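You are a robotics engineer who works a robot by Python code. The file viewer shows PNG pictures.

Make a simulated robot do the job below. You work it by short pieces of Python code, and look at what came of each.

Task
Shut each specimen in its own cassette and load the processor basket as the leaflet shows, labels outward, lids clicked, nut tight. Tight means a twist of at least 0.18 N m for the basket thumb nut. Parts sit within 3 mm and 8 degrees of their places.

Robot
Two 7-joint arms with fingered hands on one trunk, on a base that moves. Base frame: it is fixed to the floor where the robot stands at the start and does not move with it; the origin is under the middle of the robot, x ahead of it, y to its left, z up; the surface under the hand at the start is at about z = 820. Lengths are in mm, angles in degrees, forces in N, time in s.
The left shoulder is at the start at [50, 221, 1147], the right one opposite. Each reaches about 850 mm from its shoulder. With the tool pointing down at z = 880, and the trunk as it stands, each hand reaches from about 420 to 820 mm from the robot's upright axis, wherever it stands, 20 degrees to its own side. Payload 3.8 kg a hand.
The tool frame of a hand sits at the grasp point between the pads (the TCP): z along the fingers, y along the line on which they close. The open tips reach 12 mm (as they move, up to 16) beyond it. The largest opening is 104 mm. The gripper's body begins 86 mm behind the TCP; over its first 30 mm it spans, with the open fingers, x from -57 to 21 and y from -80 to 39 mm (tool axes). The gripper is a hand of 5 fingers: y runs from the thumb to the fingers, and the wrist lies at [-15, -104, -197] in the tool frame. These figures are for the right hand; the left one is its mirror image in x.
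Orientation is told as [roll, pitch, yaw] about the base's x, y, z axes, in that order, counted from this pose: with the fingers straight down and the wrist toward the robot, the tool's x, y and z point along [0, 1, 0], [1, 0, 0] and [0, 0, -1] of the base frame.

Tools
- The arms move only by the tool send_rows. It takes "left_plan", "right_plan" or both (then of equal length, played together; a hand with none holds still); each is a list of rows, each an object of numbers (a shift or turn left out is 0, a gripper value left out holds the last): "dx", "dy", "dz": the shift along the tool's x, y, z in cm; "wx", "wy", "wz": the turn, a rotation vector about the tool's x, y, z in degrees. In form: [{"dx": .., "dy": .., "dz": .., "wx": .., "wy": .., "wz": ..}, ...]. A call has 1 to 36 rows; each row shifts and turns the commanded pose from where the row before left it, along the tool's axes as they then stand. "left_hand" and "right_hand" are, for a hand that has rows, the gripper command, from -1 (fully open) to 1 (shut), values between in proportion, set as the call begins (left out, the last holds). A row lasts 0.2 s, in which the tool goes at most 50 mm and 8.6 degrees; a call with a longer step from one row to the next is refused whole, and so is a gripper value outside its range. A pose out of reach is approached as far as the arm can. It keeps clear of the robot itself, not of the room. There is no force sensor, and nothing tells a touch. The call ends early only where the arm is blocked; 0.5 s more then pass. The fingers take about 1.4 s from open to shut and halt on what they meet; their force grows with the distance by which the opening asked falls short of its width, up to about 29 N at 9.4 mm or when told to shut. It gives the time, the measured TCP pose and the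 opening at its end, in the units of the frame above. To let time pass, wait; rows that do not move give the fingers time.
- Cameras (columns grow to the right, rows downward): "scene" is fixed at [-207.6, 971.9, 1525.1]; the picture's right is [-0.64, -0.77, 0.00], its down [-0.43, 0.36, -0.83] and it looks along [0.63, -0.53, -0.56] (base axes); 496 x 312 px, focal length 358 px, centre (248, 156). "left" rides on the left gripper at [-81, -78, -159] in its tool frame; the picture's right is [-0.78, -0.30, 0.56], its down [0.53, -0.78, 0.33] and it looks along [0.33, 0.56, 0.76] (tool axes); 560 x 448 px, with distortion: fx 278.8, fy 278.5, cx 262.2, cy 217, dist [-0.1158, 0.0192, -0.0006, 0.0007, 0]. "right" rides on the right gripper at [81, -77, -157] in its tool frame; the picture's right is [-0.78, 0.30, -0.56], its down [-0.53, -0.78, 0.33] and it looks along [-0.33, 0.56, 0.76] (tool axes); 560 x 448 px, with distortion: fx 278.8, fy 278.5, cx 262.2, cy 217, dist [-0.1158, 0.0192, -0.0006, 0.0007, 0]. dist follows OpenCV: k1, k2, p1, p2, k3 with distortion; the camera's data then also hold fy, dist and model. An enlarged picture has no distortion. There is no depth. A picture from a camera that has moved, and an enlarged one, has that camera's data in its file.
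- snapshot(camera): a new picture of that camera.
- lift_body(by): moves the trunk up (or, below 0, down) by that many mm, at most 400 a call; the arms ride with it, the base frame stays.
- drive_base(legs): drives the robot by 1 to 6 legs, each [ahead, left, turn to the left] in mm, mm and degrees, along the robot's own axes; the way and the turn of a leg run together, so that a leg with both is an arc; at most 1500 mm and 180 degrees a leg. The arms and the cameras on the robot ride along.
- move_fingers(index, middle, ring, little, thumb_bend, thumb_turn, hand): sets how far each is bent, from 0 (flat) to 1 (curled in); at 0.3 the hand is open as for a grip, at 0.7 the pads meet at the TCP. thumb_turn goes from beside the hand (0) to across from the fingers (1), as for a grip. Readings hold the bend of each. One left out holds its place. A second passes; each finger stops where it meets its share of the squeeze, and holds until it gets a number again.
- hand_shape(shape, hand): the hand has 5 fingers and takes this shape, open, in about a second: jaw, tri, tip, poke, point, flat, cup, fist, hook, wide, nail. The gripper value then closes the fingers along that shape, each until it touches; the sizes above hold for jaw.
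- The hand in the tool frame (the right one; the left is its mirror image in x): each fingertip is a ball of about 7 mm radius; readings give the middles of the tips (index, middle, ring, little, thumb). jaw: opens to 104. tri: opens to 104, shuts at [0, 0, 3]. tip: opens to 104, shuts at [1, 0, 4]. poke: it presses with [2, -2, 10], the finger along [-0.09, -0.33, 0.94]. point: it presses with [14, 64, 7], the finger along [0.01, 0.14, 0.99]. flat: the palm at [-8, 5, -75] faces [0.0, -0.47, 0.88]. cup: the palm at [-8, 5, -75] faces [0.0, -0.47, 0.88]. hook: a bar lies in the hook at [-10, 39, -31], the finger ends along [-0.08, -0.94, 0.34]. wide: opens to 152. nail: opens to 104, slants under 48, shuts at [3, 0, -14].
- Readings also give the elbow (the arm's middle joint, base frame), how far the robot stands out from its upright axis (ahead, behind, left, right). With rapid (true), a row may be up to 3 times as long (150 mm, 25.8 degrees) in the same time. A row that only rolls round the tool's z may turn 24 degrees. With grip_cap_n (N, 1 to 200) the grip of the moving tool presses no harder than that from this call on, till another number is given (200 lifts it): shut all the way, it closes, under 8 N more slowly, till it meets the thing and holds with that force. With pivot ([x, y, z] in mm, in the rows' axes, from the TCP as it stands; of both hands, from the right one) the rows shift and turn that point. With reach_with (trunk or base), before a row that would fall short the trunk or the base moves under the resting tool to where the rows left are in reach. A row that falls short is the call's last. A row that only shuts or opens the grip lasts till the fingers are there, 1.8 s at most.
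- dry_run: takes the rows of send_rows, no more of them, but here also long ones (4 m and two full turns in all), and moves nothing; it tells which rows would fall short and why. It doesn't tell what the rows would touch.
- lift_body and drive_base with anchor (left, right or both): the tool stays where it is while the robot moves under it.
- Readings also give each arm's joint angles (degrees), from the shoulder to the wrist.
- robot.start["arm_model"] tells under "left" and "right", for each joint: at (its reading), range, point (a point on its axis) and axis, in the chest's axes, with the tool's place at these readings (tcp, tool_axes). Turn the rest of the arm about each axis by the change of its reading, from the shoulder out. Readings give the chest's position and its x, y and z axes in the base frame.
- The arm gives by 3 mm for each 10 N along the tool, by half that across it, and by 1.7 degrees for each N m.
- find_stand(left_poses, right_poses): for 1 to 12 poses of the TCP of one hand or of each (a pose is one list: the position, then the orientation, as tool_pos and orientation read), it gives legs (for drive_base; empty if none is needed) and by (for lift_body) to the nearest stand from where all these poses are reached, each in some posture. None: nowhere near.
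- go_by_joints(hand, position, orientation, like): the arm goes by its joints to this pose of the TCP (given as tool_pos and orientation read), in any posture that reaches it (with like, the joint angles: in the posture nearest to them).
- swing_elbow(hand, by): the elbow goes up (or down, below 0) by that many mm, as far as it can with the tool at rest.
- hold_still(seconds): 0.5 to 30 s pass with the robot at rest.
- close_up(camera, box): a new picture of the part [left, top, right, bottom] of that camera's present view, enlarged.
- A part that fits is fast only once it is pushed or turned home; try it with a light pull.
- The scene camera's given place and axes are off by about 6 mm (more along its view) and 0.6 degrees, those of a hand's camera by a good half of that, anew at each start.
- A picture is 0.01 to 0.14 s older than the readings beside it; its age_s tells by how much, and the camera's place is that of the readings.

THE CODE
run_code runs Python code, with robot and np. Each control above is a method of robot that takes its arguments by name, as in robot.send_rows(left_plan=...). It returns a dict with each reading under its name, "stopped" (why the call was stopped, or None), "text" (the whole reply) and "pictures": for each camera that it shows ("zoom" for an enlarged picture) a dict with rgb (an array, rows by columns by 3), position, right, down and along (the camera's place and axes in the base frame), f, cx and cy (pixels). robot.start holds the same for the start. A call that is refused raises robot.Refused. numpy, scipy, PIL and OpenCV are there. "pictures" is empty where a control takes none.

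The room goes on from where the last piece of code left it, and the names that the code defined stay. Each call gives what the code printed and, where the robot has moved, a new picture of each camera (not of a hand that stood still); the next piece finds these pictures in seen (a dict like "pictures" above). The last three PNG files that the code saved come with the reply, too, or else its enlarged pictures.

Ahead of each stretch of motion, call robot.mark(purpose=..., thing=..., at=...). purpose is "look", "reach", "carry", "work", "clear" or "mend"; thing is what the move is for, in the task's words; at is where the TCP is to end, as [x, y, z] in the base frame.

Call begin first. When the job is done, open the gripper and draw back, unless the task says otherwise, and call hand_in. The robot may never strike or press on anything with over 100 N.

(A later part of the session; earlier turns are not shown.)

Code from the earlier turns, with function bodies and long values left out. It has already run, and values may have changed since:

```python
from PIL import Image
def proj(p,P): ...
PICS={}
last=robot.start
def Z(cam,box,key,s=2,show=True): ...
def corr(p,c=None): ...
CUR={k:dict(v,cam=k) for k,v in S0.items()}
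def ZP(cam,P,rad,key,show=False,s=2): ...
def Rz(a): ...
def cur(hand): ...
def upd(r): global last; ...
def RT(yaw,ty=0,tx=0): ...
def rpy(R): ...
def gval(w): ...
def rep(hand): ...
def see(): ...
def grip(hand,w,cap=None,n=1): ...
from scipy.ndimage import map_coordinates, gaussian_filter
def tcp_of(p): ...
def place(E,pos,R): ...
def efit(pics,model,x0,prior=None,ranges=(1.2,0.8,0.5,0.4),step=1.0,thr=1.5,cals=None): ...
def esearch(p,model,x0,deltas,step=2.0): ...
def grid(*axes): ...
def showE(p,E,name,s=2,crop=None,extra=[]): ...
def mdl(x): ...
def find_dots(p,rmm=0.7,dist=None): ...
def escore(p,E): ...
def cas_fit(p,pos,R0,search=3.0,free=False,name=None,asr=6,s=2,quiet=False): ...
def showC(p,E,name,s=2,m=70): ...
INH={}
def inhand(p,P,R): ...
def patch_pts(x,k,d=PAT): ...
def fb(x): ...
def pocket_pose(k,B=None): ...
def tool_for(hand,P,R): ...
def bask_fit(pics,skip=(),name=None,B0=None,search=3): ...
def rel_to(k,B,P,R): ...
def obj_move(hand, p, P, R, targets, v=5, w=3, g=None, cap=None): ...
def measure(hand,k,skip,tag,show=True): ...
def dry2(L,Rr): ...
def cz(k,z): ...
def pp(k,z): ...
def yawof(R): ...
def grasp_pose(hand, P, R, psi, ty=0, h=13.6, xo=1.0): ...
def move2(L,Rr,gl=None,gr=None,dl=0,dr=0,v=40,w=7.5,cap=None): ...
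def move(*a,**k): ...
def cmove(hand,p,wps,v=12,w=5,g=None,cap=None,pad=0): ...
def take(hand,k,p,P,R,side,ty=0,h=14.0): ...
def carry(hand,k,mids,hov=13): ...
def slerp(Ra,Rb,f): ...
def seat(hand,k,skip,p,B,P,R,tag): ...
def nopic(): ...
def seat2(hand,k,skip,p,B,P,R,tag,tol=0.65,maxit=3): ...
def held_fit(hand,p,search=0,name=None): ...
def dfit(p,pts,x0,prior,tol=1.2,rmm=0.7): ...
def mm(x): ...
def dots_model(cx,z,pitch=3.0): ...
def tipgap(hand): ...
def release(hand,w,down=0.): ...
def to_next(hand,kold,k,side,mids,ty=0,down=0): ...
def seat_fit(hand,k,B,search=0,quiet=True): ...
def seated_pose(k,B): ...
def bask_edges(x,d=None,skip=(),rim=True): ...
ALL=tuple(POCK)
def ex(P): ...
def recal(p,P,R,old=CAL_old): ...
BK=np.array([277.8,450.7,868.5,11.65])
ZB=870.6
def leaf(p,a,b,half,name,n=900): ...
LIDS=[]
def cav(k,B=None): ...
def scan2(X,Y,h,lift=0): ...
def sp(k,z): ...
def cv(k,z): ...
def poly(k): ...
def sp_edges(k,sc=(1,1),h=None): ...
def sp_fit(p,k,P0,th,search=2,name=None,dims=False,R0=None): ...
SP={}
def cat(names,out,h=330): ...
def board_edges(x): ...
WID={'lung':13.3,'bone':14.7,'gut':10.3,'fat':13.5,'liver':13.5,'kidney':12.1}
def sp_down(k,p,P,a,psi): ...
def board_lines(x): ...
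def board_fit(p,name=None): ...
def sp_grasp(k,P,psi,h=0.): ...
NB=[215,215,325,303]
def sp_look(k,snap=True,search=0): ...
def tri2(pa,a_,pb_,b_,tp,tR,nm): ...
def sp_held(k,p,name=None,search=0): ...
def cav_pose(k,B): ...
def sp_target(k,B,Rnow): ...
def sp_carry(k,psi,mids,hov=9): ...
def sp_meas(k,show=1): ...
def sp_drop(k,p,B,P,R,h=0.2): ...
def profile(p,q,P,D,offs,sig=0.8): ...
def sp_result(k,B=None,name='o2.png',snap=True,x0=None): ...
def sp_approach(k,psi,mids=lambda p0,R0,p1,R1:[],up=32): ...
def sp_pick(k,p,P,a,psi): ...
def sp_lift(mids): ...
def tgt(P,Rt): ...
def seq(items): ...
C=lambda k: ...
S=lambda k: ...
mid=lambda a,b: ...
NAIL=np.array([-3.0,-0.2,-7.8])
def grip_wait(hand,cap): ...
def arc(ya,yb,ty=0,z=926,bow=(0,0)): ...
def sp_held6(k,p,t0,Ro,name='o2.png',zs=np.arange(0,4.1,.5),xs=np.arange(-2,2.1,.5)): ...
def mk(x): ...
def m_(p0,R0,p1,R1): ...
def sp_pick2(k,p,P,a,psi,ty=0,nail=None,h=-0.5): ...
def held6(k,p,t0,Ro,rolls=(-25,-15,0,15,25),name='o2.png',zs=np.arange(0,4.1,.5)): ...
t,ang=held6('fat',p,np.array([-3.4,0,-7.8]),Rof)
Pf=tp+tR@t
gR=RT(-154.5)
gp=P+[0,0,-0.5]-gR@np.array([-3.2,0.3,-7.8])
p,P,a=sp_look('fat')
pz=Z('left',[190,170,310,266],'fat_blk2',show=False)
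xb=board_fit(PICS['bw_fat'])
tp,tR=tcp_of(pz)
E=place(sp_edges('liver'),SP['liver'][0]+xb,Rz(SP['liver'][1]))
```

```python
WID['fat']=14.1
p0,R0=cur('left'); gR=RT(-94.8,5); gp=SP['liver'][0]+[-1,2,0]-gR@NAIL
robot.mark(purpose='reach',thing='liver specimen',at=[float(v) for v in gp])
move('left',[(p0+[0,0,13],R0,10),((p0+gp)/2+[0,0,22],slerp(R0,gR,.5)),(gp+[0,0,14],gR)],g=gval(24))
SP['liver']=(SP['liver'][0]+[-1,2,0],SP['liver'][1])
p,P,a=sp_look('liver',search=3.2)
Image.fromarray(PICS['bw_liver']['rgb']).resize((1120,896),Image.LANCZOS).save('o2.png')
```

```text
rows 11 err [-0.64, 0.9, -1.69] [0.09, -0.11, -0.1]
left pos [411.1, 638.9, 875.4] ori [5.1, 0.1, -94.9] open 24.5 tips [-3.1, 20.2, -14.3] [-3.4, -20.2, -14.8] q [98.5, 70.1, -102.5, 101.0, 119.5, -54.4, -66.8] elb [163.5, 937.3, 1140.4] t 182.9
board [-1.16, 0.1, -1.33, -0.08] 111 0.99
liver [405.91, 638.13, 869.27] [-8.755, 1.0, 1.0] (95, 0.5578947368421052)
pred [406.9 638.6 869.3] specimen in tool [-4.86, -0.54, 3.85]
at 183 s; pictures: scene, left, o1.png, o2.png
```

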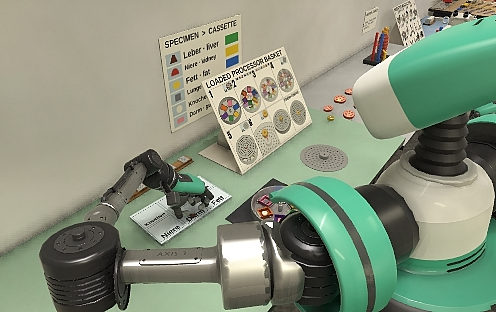

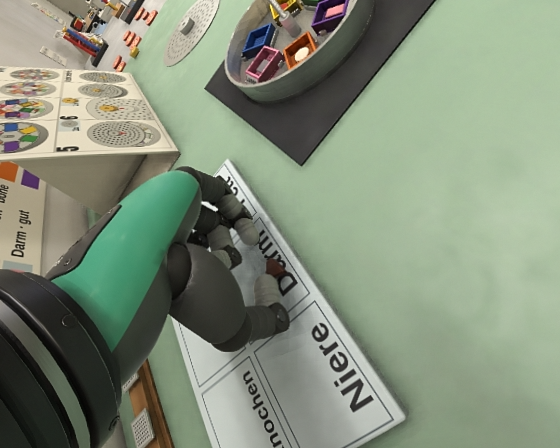

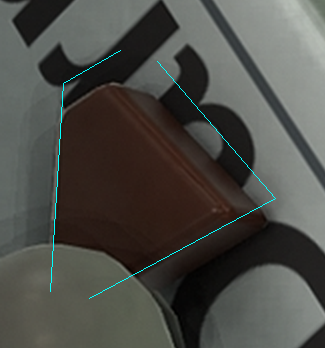

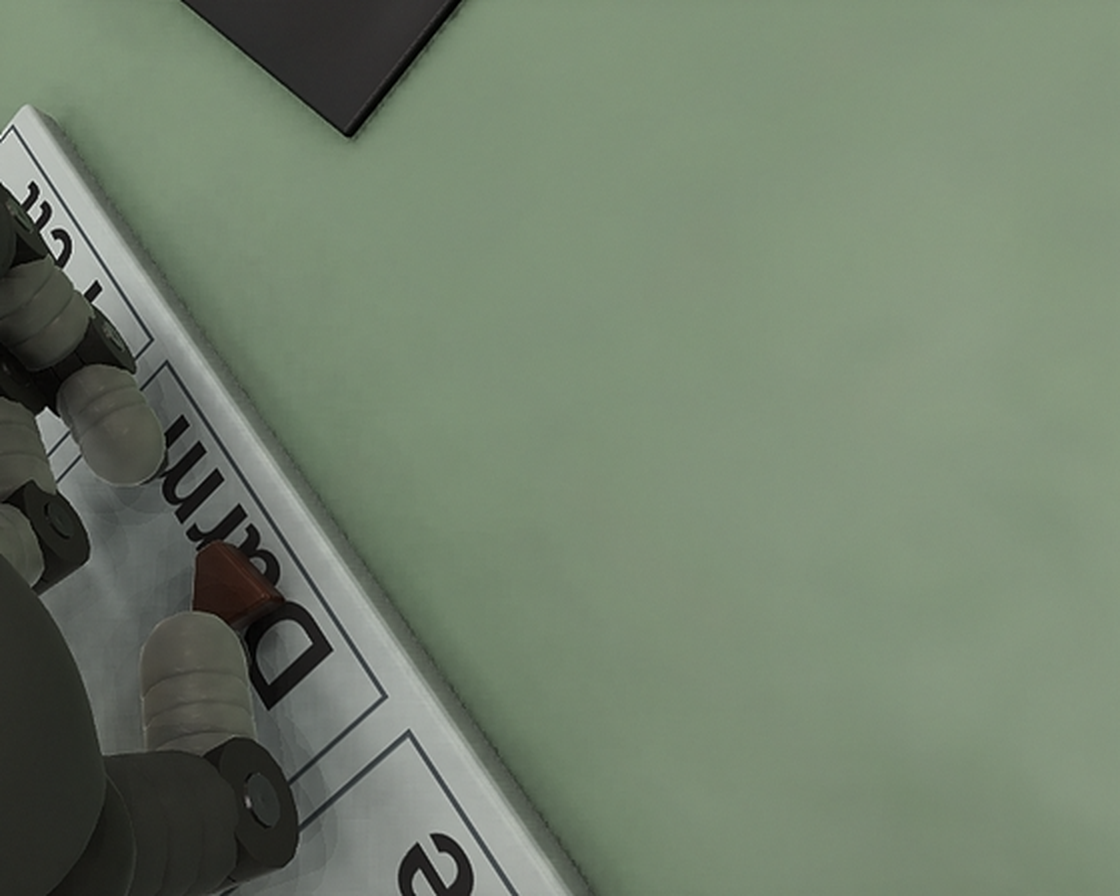

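```python
def redpic(p):
    a=gaussian_filter(p['rgb'].astype(np.float32),(0.8,0.8,0)); r=np.clip((a[...,0]-a[...,1])/(a[...,0]+a[...,1]+10),0,.09)/.09
    q={k:v for k,v in p.items() if not k.startswith('_')}; q['rgb']=np.repeat((40+r*180).astype(np.uint8)[...,None],3,2); return q
def liver_look(snap=True,search=0):
    if snap: upd(robot.snapshot(camera='left'))
    x=board_fit([Z('left',[165,140,420,448],'bw_liver',show=False)][0]); p=Z('left',NB,'pre_liver',show=False); q=redpic(p)
    P,a,_=sp_fit(q,'liver',SP['liver'][0]+x,SP['liver'][1],search=search,name='o2.png'); showC(p,place(sp_edges('liver'),P,Rz(a)),'o1.png',m=50)
    tp,tR=tcp_of(p); print('in tool',np.round(tR.T@(P-tp),2)); SP['liver']=(P-x,a); return p,P,a
p,P,a=liver_look(search=2.8)
```

```text
board [-1.18, 0.15, -1.45, -0.09] 339 0.99
liver [407.16, 639.79, 869.15] [-7.777, 1.0, 1.0] (93, 0.6236559139784946)
in tool [-3.8 -2.3  4.1]
at 183 s; pictures: o2.png, o1.png
```

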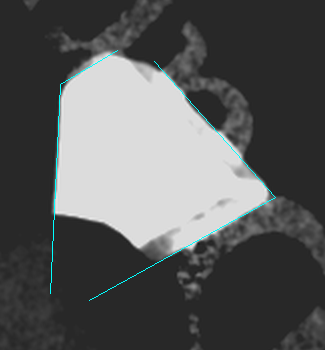

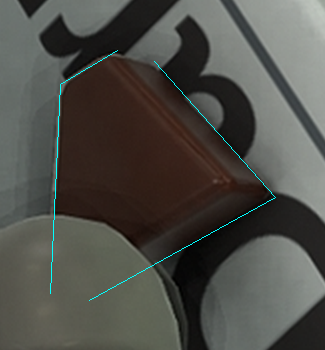

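```python
gR=RT(-97.5,5); G=lambda P:np.array(P)+[0,0,-0.7]-gR@np.array([-3.3,-0.2,-7.8]); gp=G(P)
cmove('left',p,[(gp+[0,0,6],gR),(gp,gR,4)],v=7)
p,P,a=liver_look(); print('left to go',np.round(gR.T@(G(P)-tcp_of(p)[0]),2))
```

```text
rows 4
left pos [412.2, 639.3, 864.1] ori [5.1, 0.0, -97.5] open 24.5 tips [-2.5, 18.5, -13.4] [-3.4, -20.2, -14.8] q [96.6, 68.9, -102.2, 98.9, 121.0, -55.1, -71.4] elb [169.0, 935.2, 1138.0] t 183.8
board [-0.03, 0.23, -1.41, 0.0] 294 0.98
liver [408.29, 639.71, 869.19] [-8.463, 1.0, 1.0] (105, 0.6285714285714286)
in tool [-3.6 -0.6 -7.9]
left to go [-0.3 -0.4  0.6]
at 184 s; pictures: scene, left, o2.png, o1.png
```

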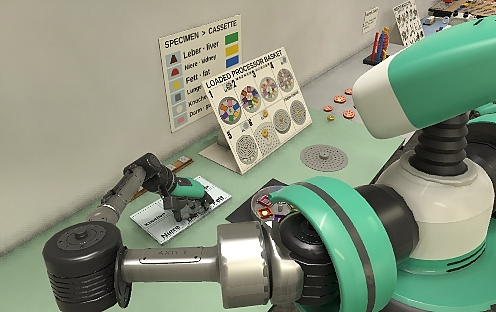

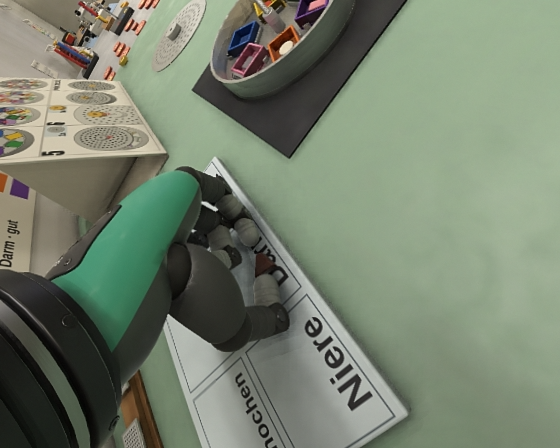

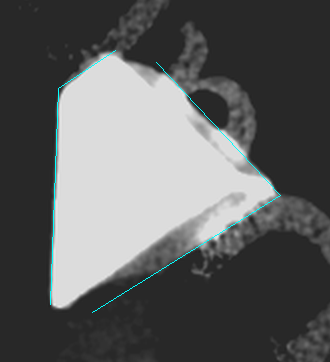

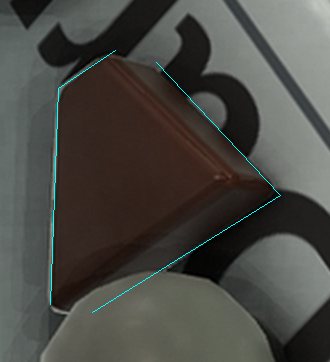

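```python
upd(robot.send_rows(left_plan=[dict(dx=0.)]*5,left_hand=1.0,grip_cap_n=5)); rep('left')
p,P,a=liver_look(); print('gap',tipgap('left'))
Image.fromarray(p['rgb']).resize((840,668),Image.LANCZOS).save('o2.png')
```

```text
left pos [412.0, 639.3, 864.2] ori [5.1, 0.0, -97.5] open 10.3 tips [-4.1, 10.3, -14.2] [-2.1, -14.8, -15.2] q [96.6, 68.9, -102.2, 98.9, 121.0, -55.1, -71.4] elb [169.0, 935.2, 1138.0] t 185.7
board [-0.04, 0.18, -1.38, -0.0] 305 0.99
liver [408.24, 639.19, 869.22] [-8.672, 1.0, 1.0] (79, 0.5443037974683544)
in tool [-3.3 -0.1 -7.8]
gap 25.19940475487467
at 186 s; pictures: scene, left, o1.png, o2.png
```

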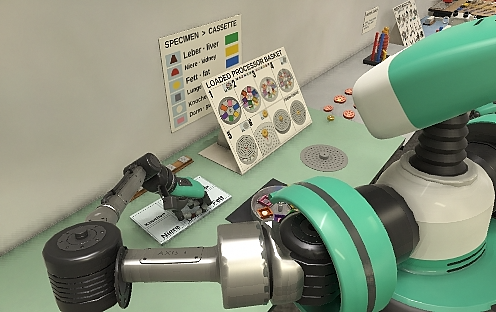

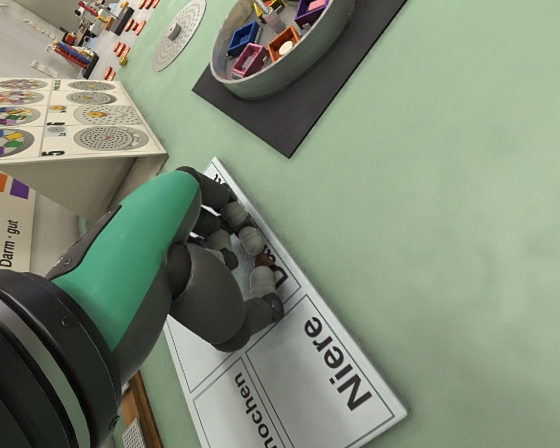

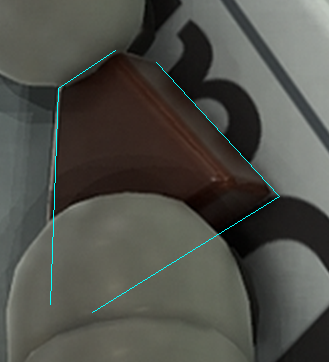

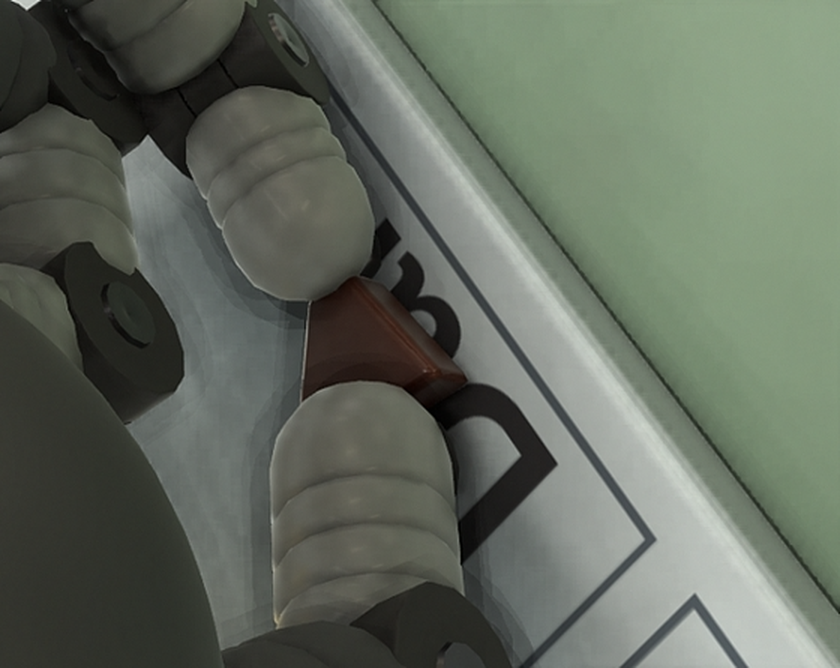

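```python
INH['left']=inhand(p,P,Rz(-8.2)); t,Ro=INH['left']; RoL=Ro.copy()
Pt,Rt=sp_target('liver',BK,None); tR2=Rt@Ro.T; tp2=Pt-tR2@t; p0,R0=cur('left'); print(rpy(tR2))
robot.mark(purpose='carry',thing='liver specimen',at=[float(v) for v in tp2])
move('left',[(p0+[0,0,14],R0,8)]+arc(-97.5,102.3,ty=5,bow=(-14,10))(p0,R0,tp2,tR2)+[(tp2+[0,0,38],tR2),(tp2+[0,0,8],tR2,18)],w=8.2)
upd(robot.snapshot(camera='left')); pb=ZP('left',BK[:3]+[0,0,10],64,'sb_liver'); p=Z('left',NB,'sh_liver',show=False)
B=bask_fit([pb,p],skip=ALL,name='o1.png'); print(tipgap('left'))
t,ang=held6('liver',p,np.array([-3.3,-0.1,-7.8]),RoL)
```

```text
[  5.   -0.1 102. ]
rows 29 err [0.6, 1.48, -2.58] [-0.13, 0.18, -0.01]
left pos [230.8, 442.8, 878.2] ori [5.2, 0.0, 102.0] open 8.5 tips [-2.8, 9.8, -14.8] [-2.9, -12.9, -15.2] q [140.6, -18.4, -141.6, 96.2, 153.5, -76.6, 172.5] elb [171.8, 554.9, 1316.7] t 192.0
basket [277.84, 450.48, 867.93, 11.76] (2268, 0.7888007054673721)
22.703744184605327
3.77 [-3.7 -1.  -6.3] [-10.   -0.3   0.5] (105, 0.8)
3.76 [-2.9 -0.2 -4.8] [-14.6   1.3   1.7] (101, 0.8514851485148515)
3.63 [-2.8  0.4 -4.9] [ 2.7  2.3 -2. ] (106, 0.7641509433962265)
at 192 s; pictures: scene, left, o1.png, o2.png
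```

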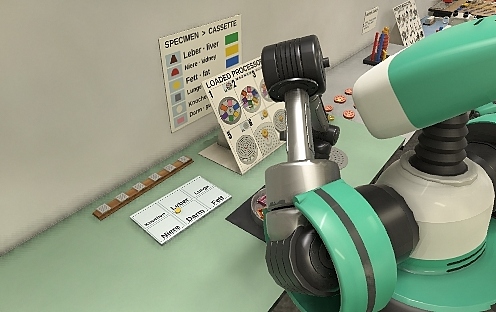

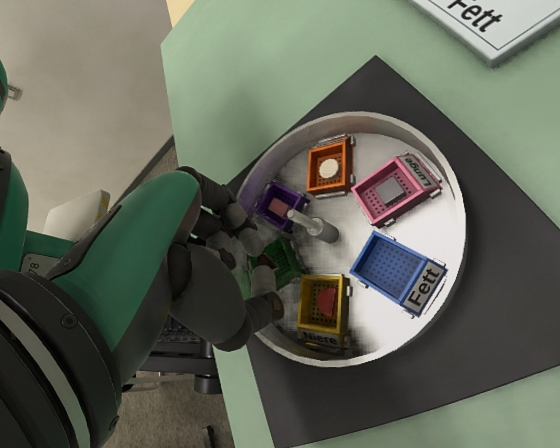

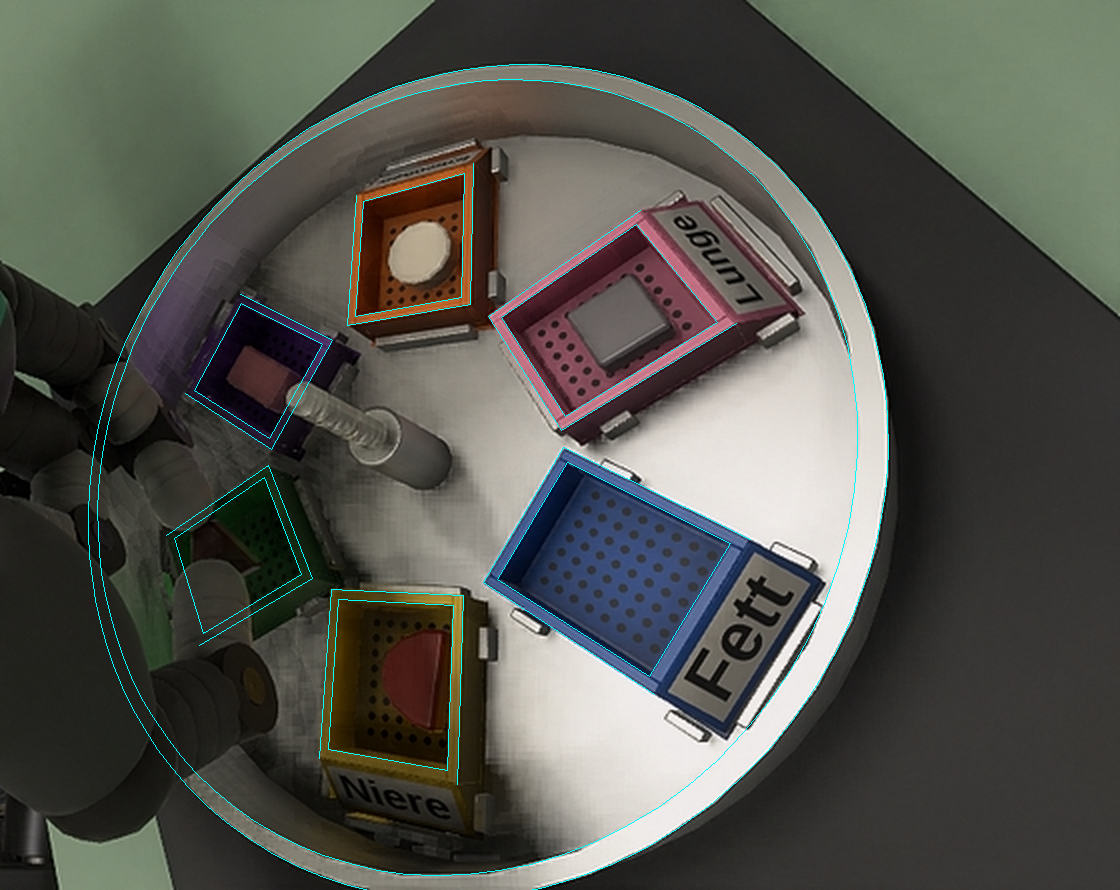

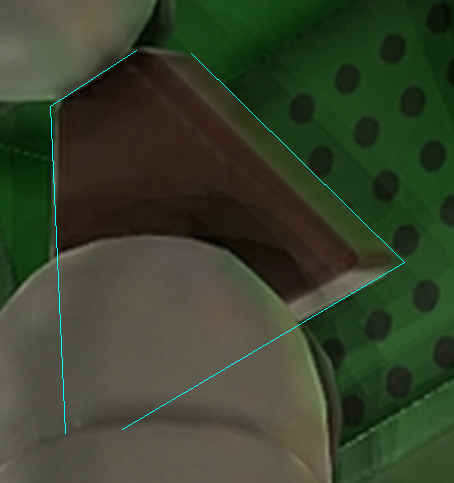

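```python
INH['left']=(np.array([-3.0,-0.3,-7.85]),RoL)
tp,tR=tcp_of(p); P=tp+tR@INH['left'][0]; R=tR@INH['left'][1]; Pt,Rt=sp_target('liver',B,R); print(Rt.T@(P-Pt),yawof(Rt.T@R))
obj_move('left',p,P,R,[(Pt+[0,0,3],R),(Pt+[0,0,0.3],R,2.5)],v=5)
upd(robot.snapshot(camera='left')); pb=ZP('left',BK[:3]+[0,0,10],64,'sb_liver'); B=bask_fit([pb],skip=ALL); tp,tR=tcp_of(pb); Pt,Rt=sp_target('liver',B,R)
print('at release',np.round(Rt.T@(tp+tR@INH['left'][0]-Pt),2),yawof(Rt.T@tR@RoL))
Z('left',NB,'o2',s=1);
print(tipgap('left'))
```

```text
[ 1.1 -0.   5.1] -0.002193837570438918
rows 3
left pos [230.9, 441.9, 873.9] ori [5.2, 0.0, 101.9] open 8.5 tips [-2.8, 9.8, -14.8] [-2.9, -12.9, -15.2] q [139.7, -18.7, -141.9, 95.5, 153.2, -76.4, 172.5] elb [171.1, 550.4, 1308.1] t 192.8
basket [278.68, 450.52, 868.27, 11.75] (1896, 0.8143459915611815)
at release [0.4 1.2 0.5] -0.08422484498897745
22.703744184605327
at 193 s; pictures: scene, left, o2.png
```

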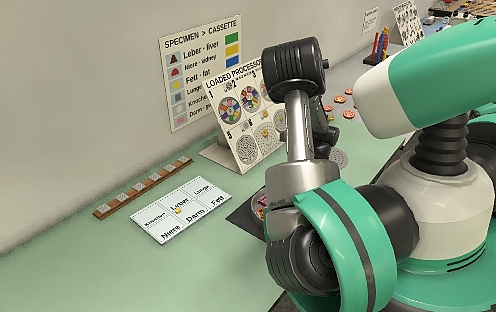

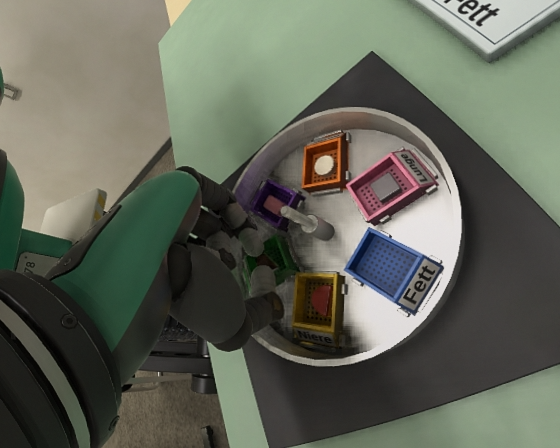

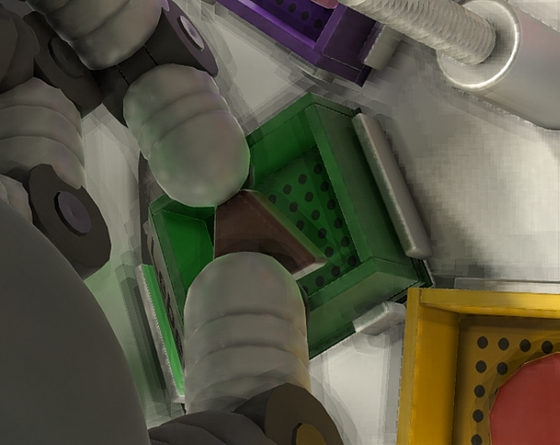

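```python
cmove('left',pb,[(tp+Rt@np.array([-0.8,-1.7,0]),tR)],v=3)
upd(robot.snapshot(camera='left')); pb=ZP('left',BK[:3]+[0,0,10],64,'sb_liver'); B=bask_fit([pb],skip=ALL); tp,tR=tcp_of(pb); Pt,Rt=sp_target('liver',B,R)
e=Rt.T@(tp+tR@INH['left'][0]-Pt); print('at release',np.round(e,2))
if np.linalg.norm(e[:2]-[0,-.4])<1.4:
    robot.mark(purpose='clear',thing='liver specimen',at=[float(v) for v in cur('left')[0]])
    grip('left',19); x=sp_result('liver',x0=np.array([e[0],e[1],0])); x=sp_result('kidney',name='o1.png',snap=False,x0=np.array([-.8,1.5,-3]))
```

```text
rows 1
left pos [231.2, 443.6, 875.4] ori [5.2, 0.0, 102.0] open 8.5 tips [-2.8, 9.8, -14.8] [-2.9, -12.9, -15.2] q [139.9, -18.4, -142.0, 95.9, 153.1, -76.3, 172.4] elb [175.4, 553.9, 1310.7] t 193.5
basket [278.12, 450.7, 868.15, 11.74] (1893, 0.8071843634442684)
at release [-0.8 -0.8  1.1]
left pos [231.3, 443.4, 875.1] ori [5.2, 0.0, 101.9] open 18.8 tips [-3.2, 16.7, -13.9] [-2.7, -17.1, -15.4] q [139.8, -18.4, -142.0, 95.8, 153.1, -76.3, 172.4] elb [172.3, 551.1, 1309.7] t 194.8
basket [278.14, 450.64, 868.13, 11.73] (1898, 0.8335089567966281)
RESULT liver [-0.5 -1.2 -3.1] (83, 0.8554216867469879)
basket [278.13, 450.64, 868.13, 11.74] (1884, 0.8168789808917197)
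RESULT kidney [-1.2  1.5 -5.3] (65, 0.49230769230769234)
at 195 s; pictures: scene, left, o2.png, o1.png
```

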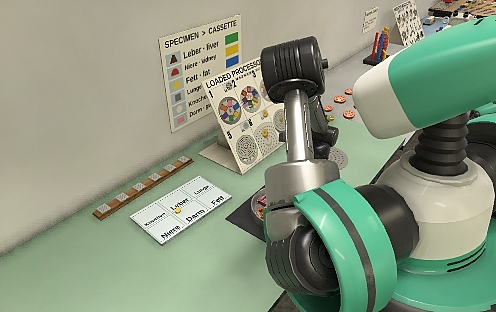

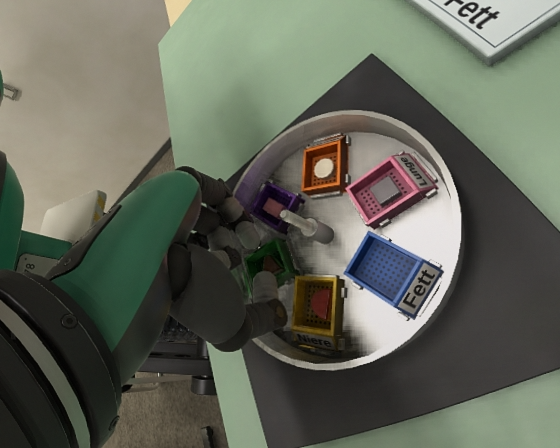

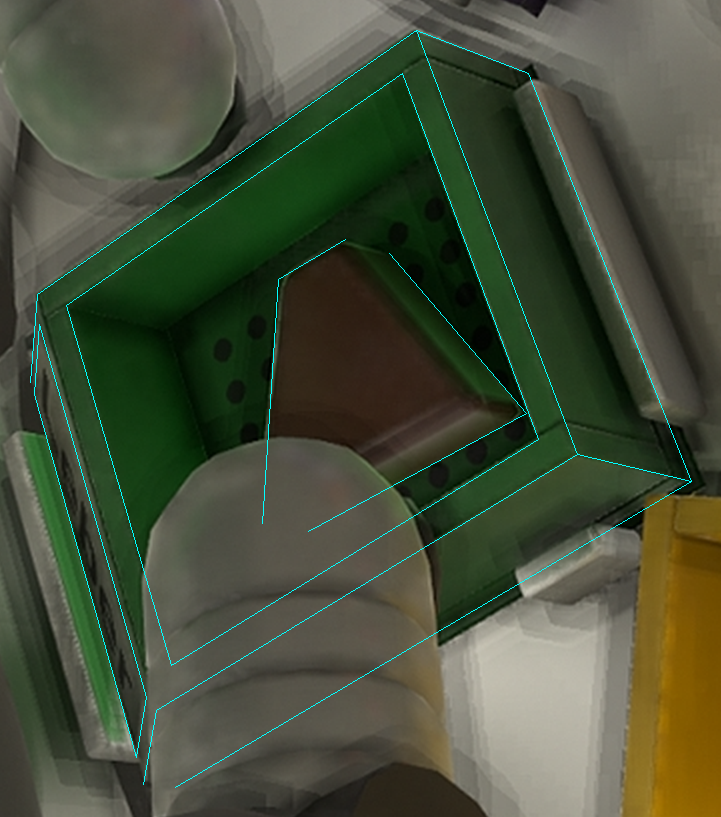

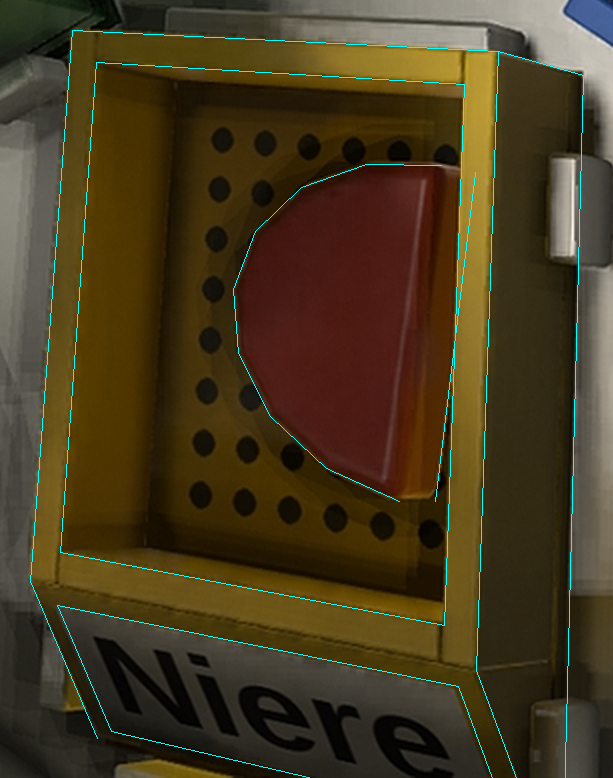

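```python
print(SP['fat']); SP['fat']=(SP['fat'][0],-65.)
def m_(p0,R0,p1,R1):
    q=p0+(p1-p0)*.2+[-8,8,0]; q[2]=928; q2=p0+(p1-p0)*.6; q2[2]=924
    return [(q,slerp(R0,R1,.25)),(q2,slerp(R0,R1,.7))]
p,P,a=sp_approach('fat',25,m_,up=40)
Image.fromarray(PICS['bw_fat']['rgb']).resize((1120,896),Image.LANCZOS).save('o2.png')
```

```text
(array([448.2, 659.6, 870.6]), np.float64(-65.50576965295213))
rows 16 err [-0.56, 0.86, -1.1] [0.22, -0.01, 0.3]
left pos [446.5, 663.3, 875.7] ori [0.2, -0.1, 25.3] open 24.7 tips [-2.7, 20.2, -13.9] [-3.9, -20.6, -14.2] q [115.7, 58.8, -123.7, 116.6, 51.8, -75.2, 104.2] elb [198.1, 904.4, 1187.9] t 198.4
board [-0.13, 0.75, -0.87, -0.04] 353 0.9
fat [448.45, 661.34, 869.73] [-60.085, 1.0, 1.034] (93, 0.6666666666666666)
pred [448.  660.4 869.7] specimen in tool [-2.89, 2.65, 4.24]
at 198 s; pictures: scene, left, o1.png, o2.png
```

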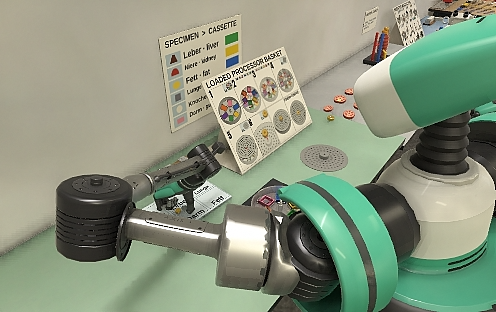

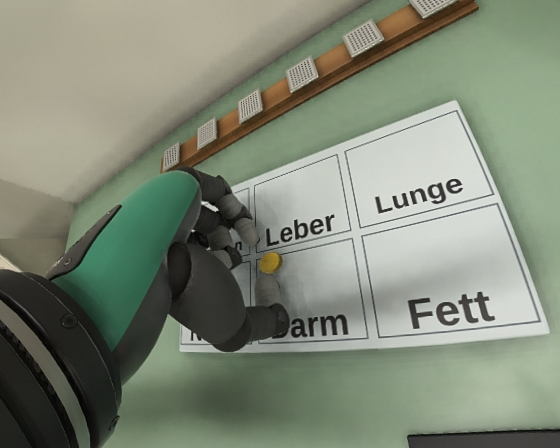

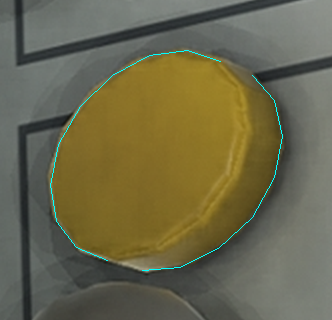

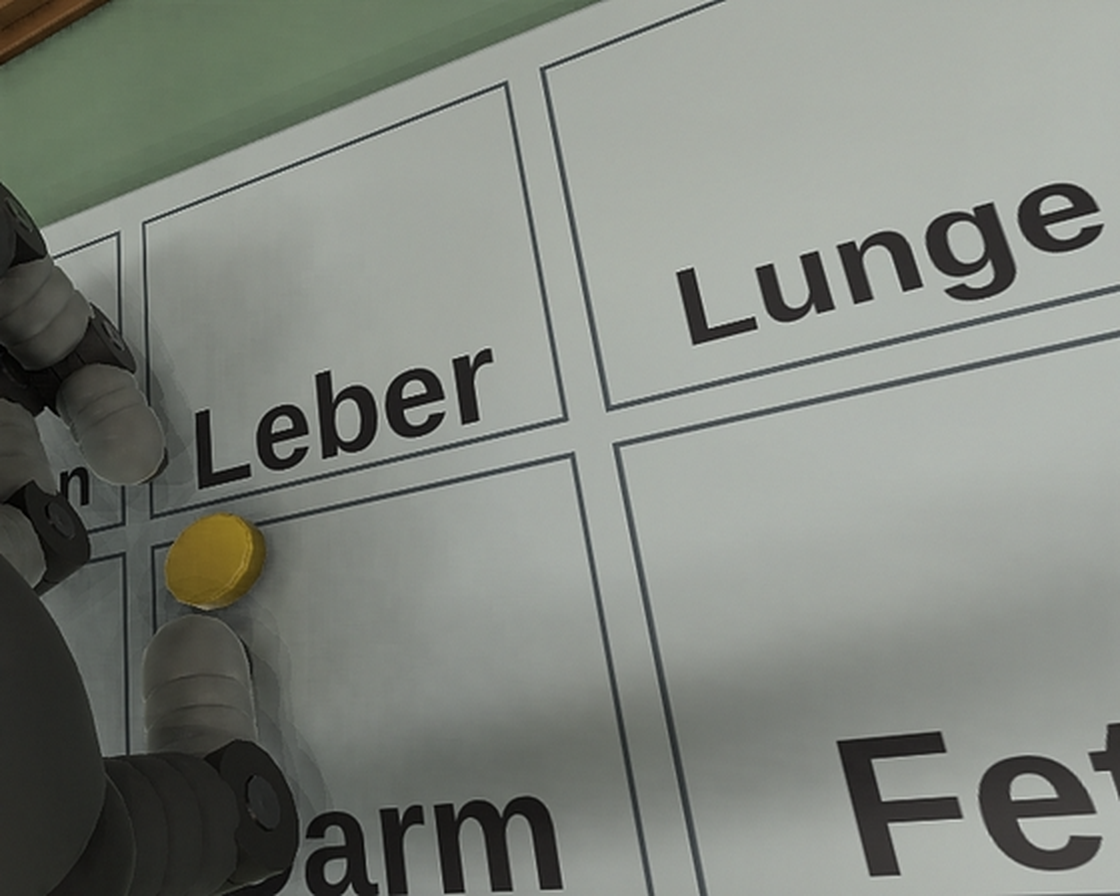

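```python
for i in range(6): ZP('left',LIDS[i],22,'lidF%d'%i)
pz=Z('left',[140,0,490,200],'lidFw',show=False)
_poly=poly
def poly(k): return _poly(k)*(np.array([1.01,1.05]) if k=='fat' else 1)
p=ZP('left',P+[0,0,3],12,'fat_z')
for th in (-66,-62): P2,a2,dm=sp_fit(p,'fat',P,th,search=0,name='o1.png')
xb=board_fit(PICS['bw_fat']); SP['fat']=(P2-xb,a2)
p,P,a=sp_pick2('fat',p,P2,a2,a2+90,nail=[-3.0,-0.2,-7.8],h=-0.7)
```

```text
fat [448.45, 661.38, 869.73] [-62.979, 1.0, 1.0] (88, 0.7159090909090909)
fat [448.44, 661.38, 869.73] [-62.327, 1.0, 1.0] (88, 0.6477272727272727)
board [-0.13, 0.75, -0.87, -0.04] 353 0.9
rows 4
left pos [448.4, 665.2, 864.9] ori [0.0, 0.0, 27.4] open 24.7 tips [-2.7, 20.2, -13.9] [-3.9, -20.6, -14.2] q [113.9, 57.6, -123.7, 115.1, 51.0, -75.3, 106.7] elb [202.4, 900.4, 1183.1] t 199.5
board [-1.02, 0.26, -0.79, 0.05] 331 0.86
fat [447.53, 660.99, 869.81] [-62.421, 1.0, 1.0] (93, 0.6774193548387096)
pred [447.5 660.9 869.8] specimen in tool [-2.67, -0.29, -7.53]
left to go [ 0.3 -0.1  1. ]
rows 1
left pos [448.7, 666.7, 862.4] ori [0.0, 0.0, 27.4] open 24.8 tips [-2.7, 20.2, -13.9] [-3.9, -20.6, -14.2] q [113.8, 57.8, -123.8, 115.1, 50.8, -75.2, 106.7] elb [202.4, 900.4, 1183.1] t 200.2
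board [0.6, 0.15, 0.4, -0.04] 329 0.85
fat [449.13, 660.9, 871.0] [-62.45, 1.0, 1.0] (93, 0.7204301075268817)
pred [449.1 660.9 871. ] specimen in tool [-3.38, -0.75, -8.25]
left pos [448.7, 666.6, 862.9] ori [0.0, 0.0, 27.4] open 8.9 tips [-4.0, 10.4, -14.8] [-1.7, -14.6, -14.5] q [113.8, 57.7, -123.7, 115.0, 50.9, -75.3, 106.6] elb [202.4, 900.4, 1183.1] t 201.9
board [0.63, 0.11, 0.44, -0.04] 323 0.87
fat [449.74, 660.93, 871.04] [-65.382, 1.0, 1.0] (72, 0.6944444444444444)
pred [449.2 660.9 871. ] specimen in tool [-3.53, -0.12, -7.86]
gap 25.1073694360839
at 202 s; pictures: scene, left, o1.png, o2.png
```

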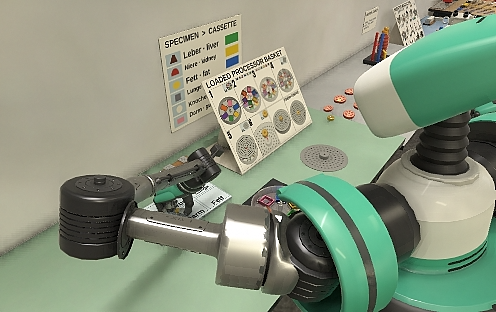

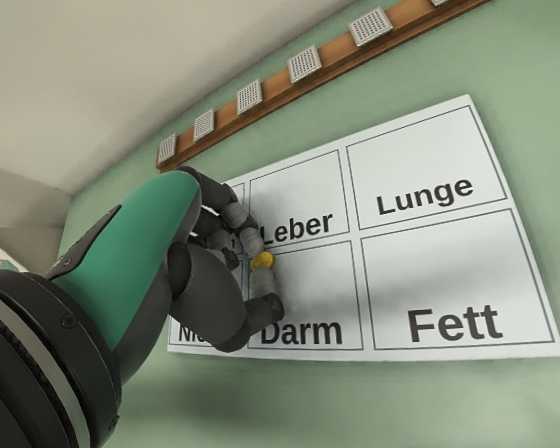

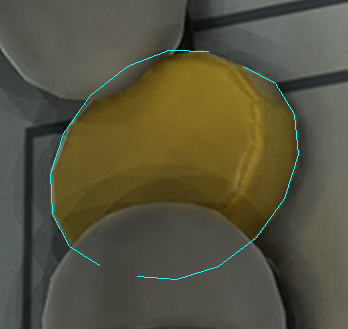

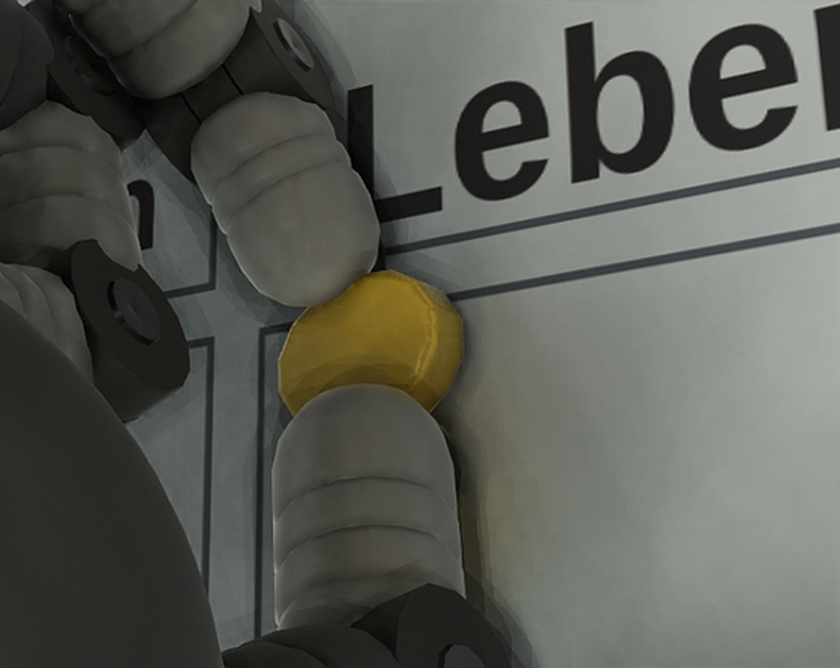

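```python
INH['left']=inhand(p,P,Rz(-64)); t,Ro=INH['left']; RoF=Ro.copy()
Pt,Rt=sp_target('fat',BK,RT(-138.35)@Ro); tR2=RT(yawof(Rt@(RT(-138.35)@Ro).T)-138.35); tp2=Pt-tR2@t; p0,R0=cur('left'); print(rpy(tR2))
robot.mark(purpose='carry',thing='fat specimen',at=[float(v) for v in tp2])
move('left',[(p0+[0,0,14],R0,8)]+arc(27.4,-137,z=922,bow=(14,-8))(p0,R0,tp2,tR2)+[(tp2+[0,0,36],tR2),(tp2+[0,0,8],tR2,18)],w=8.2)
upd(robot.snapshot(camera='left')); pb=ZP('left',BK[:3]+[0,0,10],64,'sb_fat'); p=Z('left',NB,'sh_fat',show=False)
B=bask_fit([pb,p],skip=ALL,name='o1.png'); print(tipgap('left'))
poly2=poly; poly=_poly
t,ang=held6('fat',p,np.array([-3.4,-0.1,-7.8]),RoF); poly=poly2
```

```text
[   0.     0.  -136.9]
rows 25 err [1.38, -0.54, 1.24] [-0.13, 0.29, 0.29]
left pos [311.5, 414.6, 881.6] ori [-0.1, -0.3, -136.6] open 8.1 tips [-4.2, 9.8, -14.3] [-2.7, -14.4, -16.0] q [98.7, 30.3, -102.5, 90.3, 127.8, -65.4, -77.1] elb [268.6, 771.4, 1143.8] t 207.3
basket [277.12, 450.75, 867.98, 11.74] (2135, 0.7508196721311475)
24.30596634573495
4.83 [-4.6 -0.7 -5.9] [-32.   -2.7   1.3] (88, 0.5795454545454546)
4.65 [-4.4 -0.5 -5.6] [-17.5  -1.7  -1.5] (93, 0.6666666666666666)
4.63 [-5.  -1.1 -6.8] [-4.8 -1.2  0.1] (94, 0.6382978723404256)
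at 207 s; pictures: scene, left, o1.png, o2.png
```

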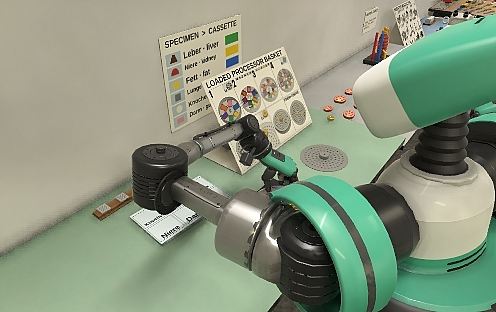

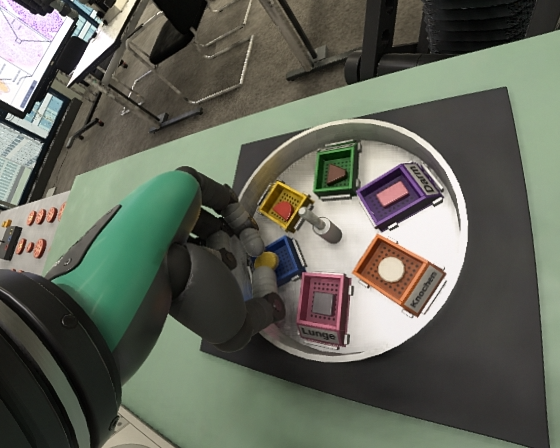

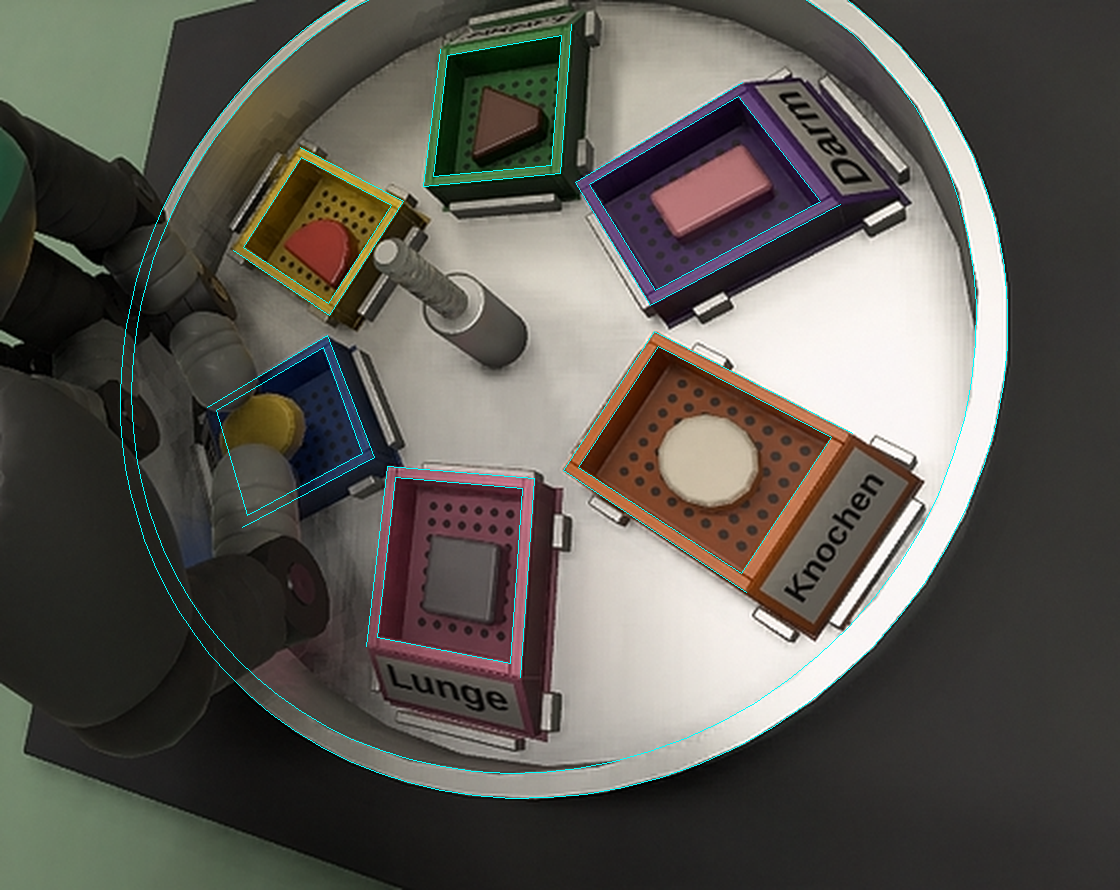

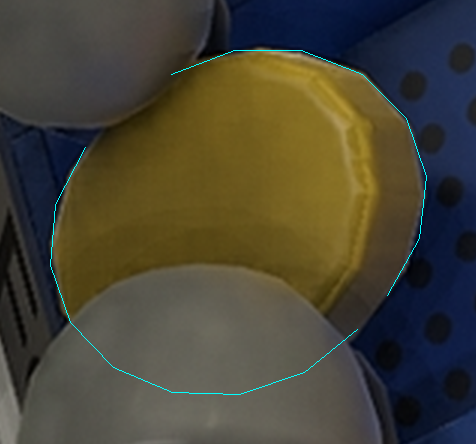

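```python
INH['left']=(np.array([-3.6,-0.4,-7.85]),RoF)
tp,tR=tcp_of(p); P=tp+tR@INH['left'][0]; R=tR@INH['left'][1]; Pt,Rt=sp_target('fat',B,R); print(Rt.T@(P-Pt),yawof(Rt.T@R))
pb,B,e=sp_drop('fat',p,B,P,R)
if np.linalg.norm(e[:2])<1.2 and e[2]<2:
    robot.mark(purpose='clear',thing='fat specimen',at=[float(v) for v in cur('left')[0]])
    grip('left',20); x=sp_result('fat'); x=sp_result('gut',name='o1.png',snap=False,x0=np.array([2.2,1.4,-1]))
else: Z('left',NB,'o2',s=1)
```

```text
[-2.2 -1.6  7.5] 0.23400109484443246
rows 4
left pos [308.8, 414.8, 873.6] ori [0.5, 0.3, -137.1] open 8.1 tips [-4.2, 9.8, -14.3] [-2.7, -14.4, -16.0] q [98.2, 30.4, -102.8, 91.2, 126.5, -64.4, -77.1] elb [269.3, 774.8, 1143.4] t 208.3
basket [277.05, 451.21, 868.19, 11.79] (1761, 0.8290743895513912)
at release [0.02, 1.2, 0.33]
at 208 s; pictures: scene, left, o2.png
```

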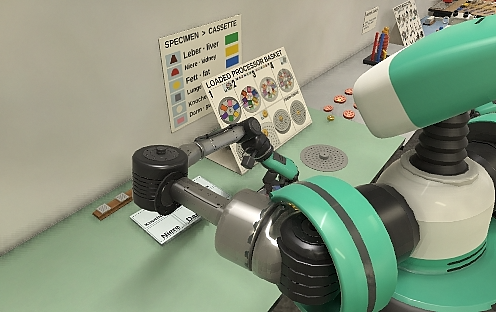

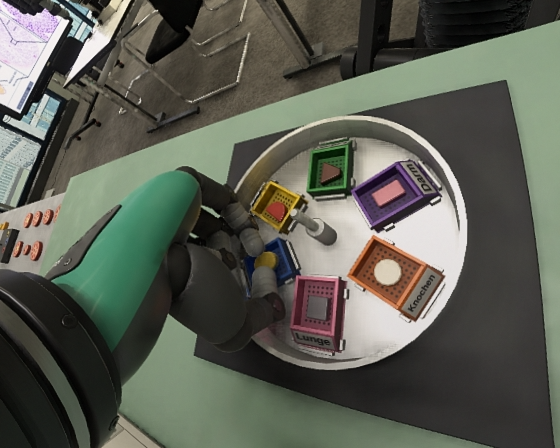

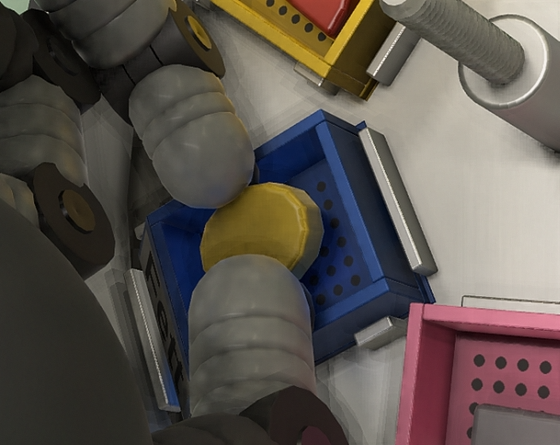

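```python
robot.mark(purpose='clear',thing='fat specimen',at=[float(v) for v in cur('left')[0]])
grip('left',20); x=sp_result('fat'); x=sp_result('gut',name='o1.png',snap=False,x0=np.array([2.2,1.4,-1])); x=sp_result('liver',name='o3.png',snap=False,x0=np.array([-.5,-1.2,-3]))
```

```text
left pos [308.8, 414.8, 873.8] ori [0.5, 0.3, -137.1] open 19.6 tips [-2.9, 17.4, -13.7] [-2.0, -18.4, -15.0] q [98.2, 30.4, -102.8, 91.2, 126.5, -64.4, -77.0] elb [269.3, 774.8, 1143.4] t 209.6
basket [276.93, 451.21, 868.34, 11.79] (1751, 0.8395202741290692)
RESULT fat [-1.1 -1.2 -4.9] (72, 0.5138888888888888)
basket [276.93, 451.21, 868.34, 11.79] (1750, 0.8251428571428572)
RESULT gut [ 1.8  1.5 -1.4] (93, 0.7526881720430108)
basket [276.92, 451.2, 868.34, 11.79] (1748, 0.8392448512585813)
RESULT liver [-0.8 -1.  -4.7] (99, 0.6464646464646465)
at 210 s; pictures: scene, left, o2.png, o1.png, o3.png
```

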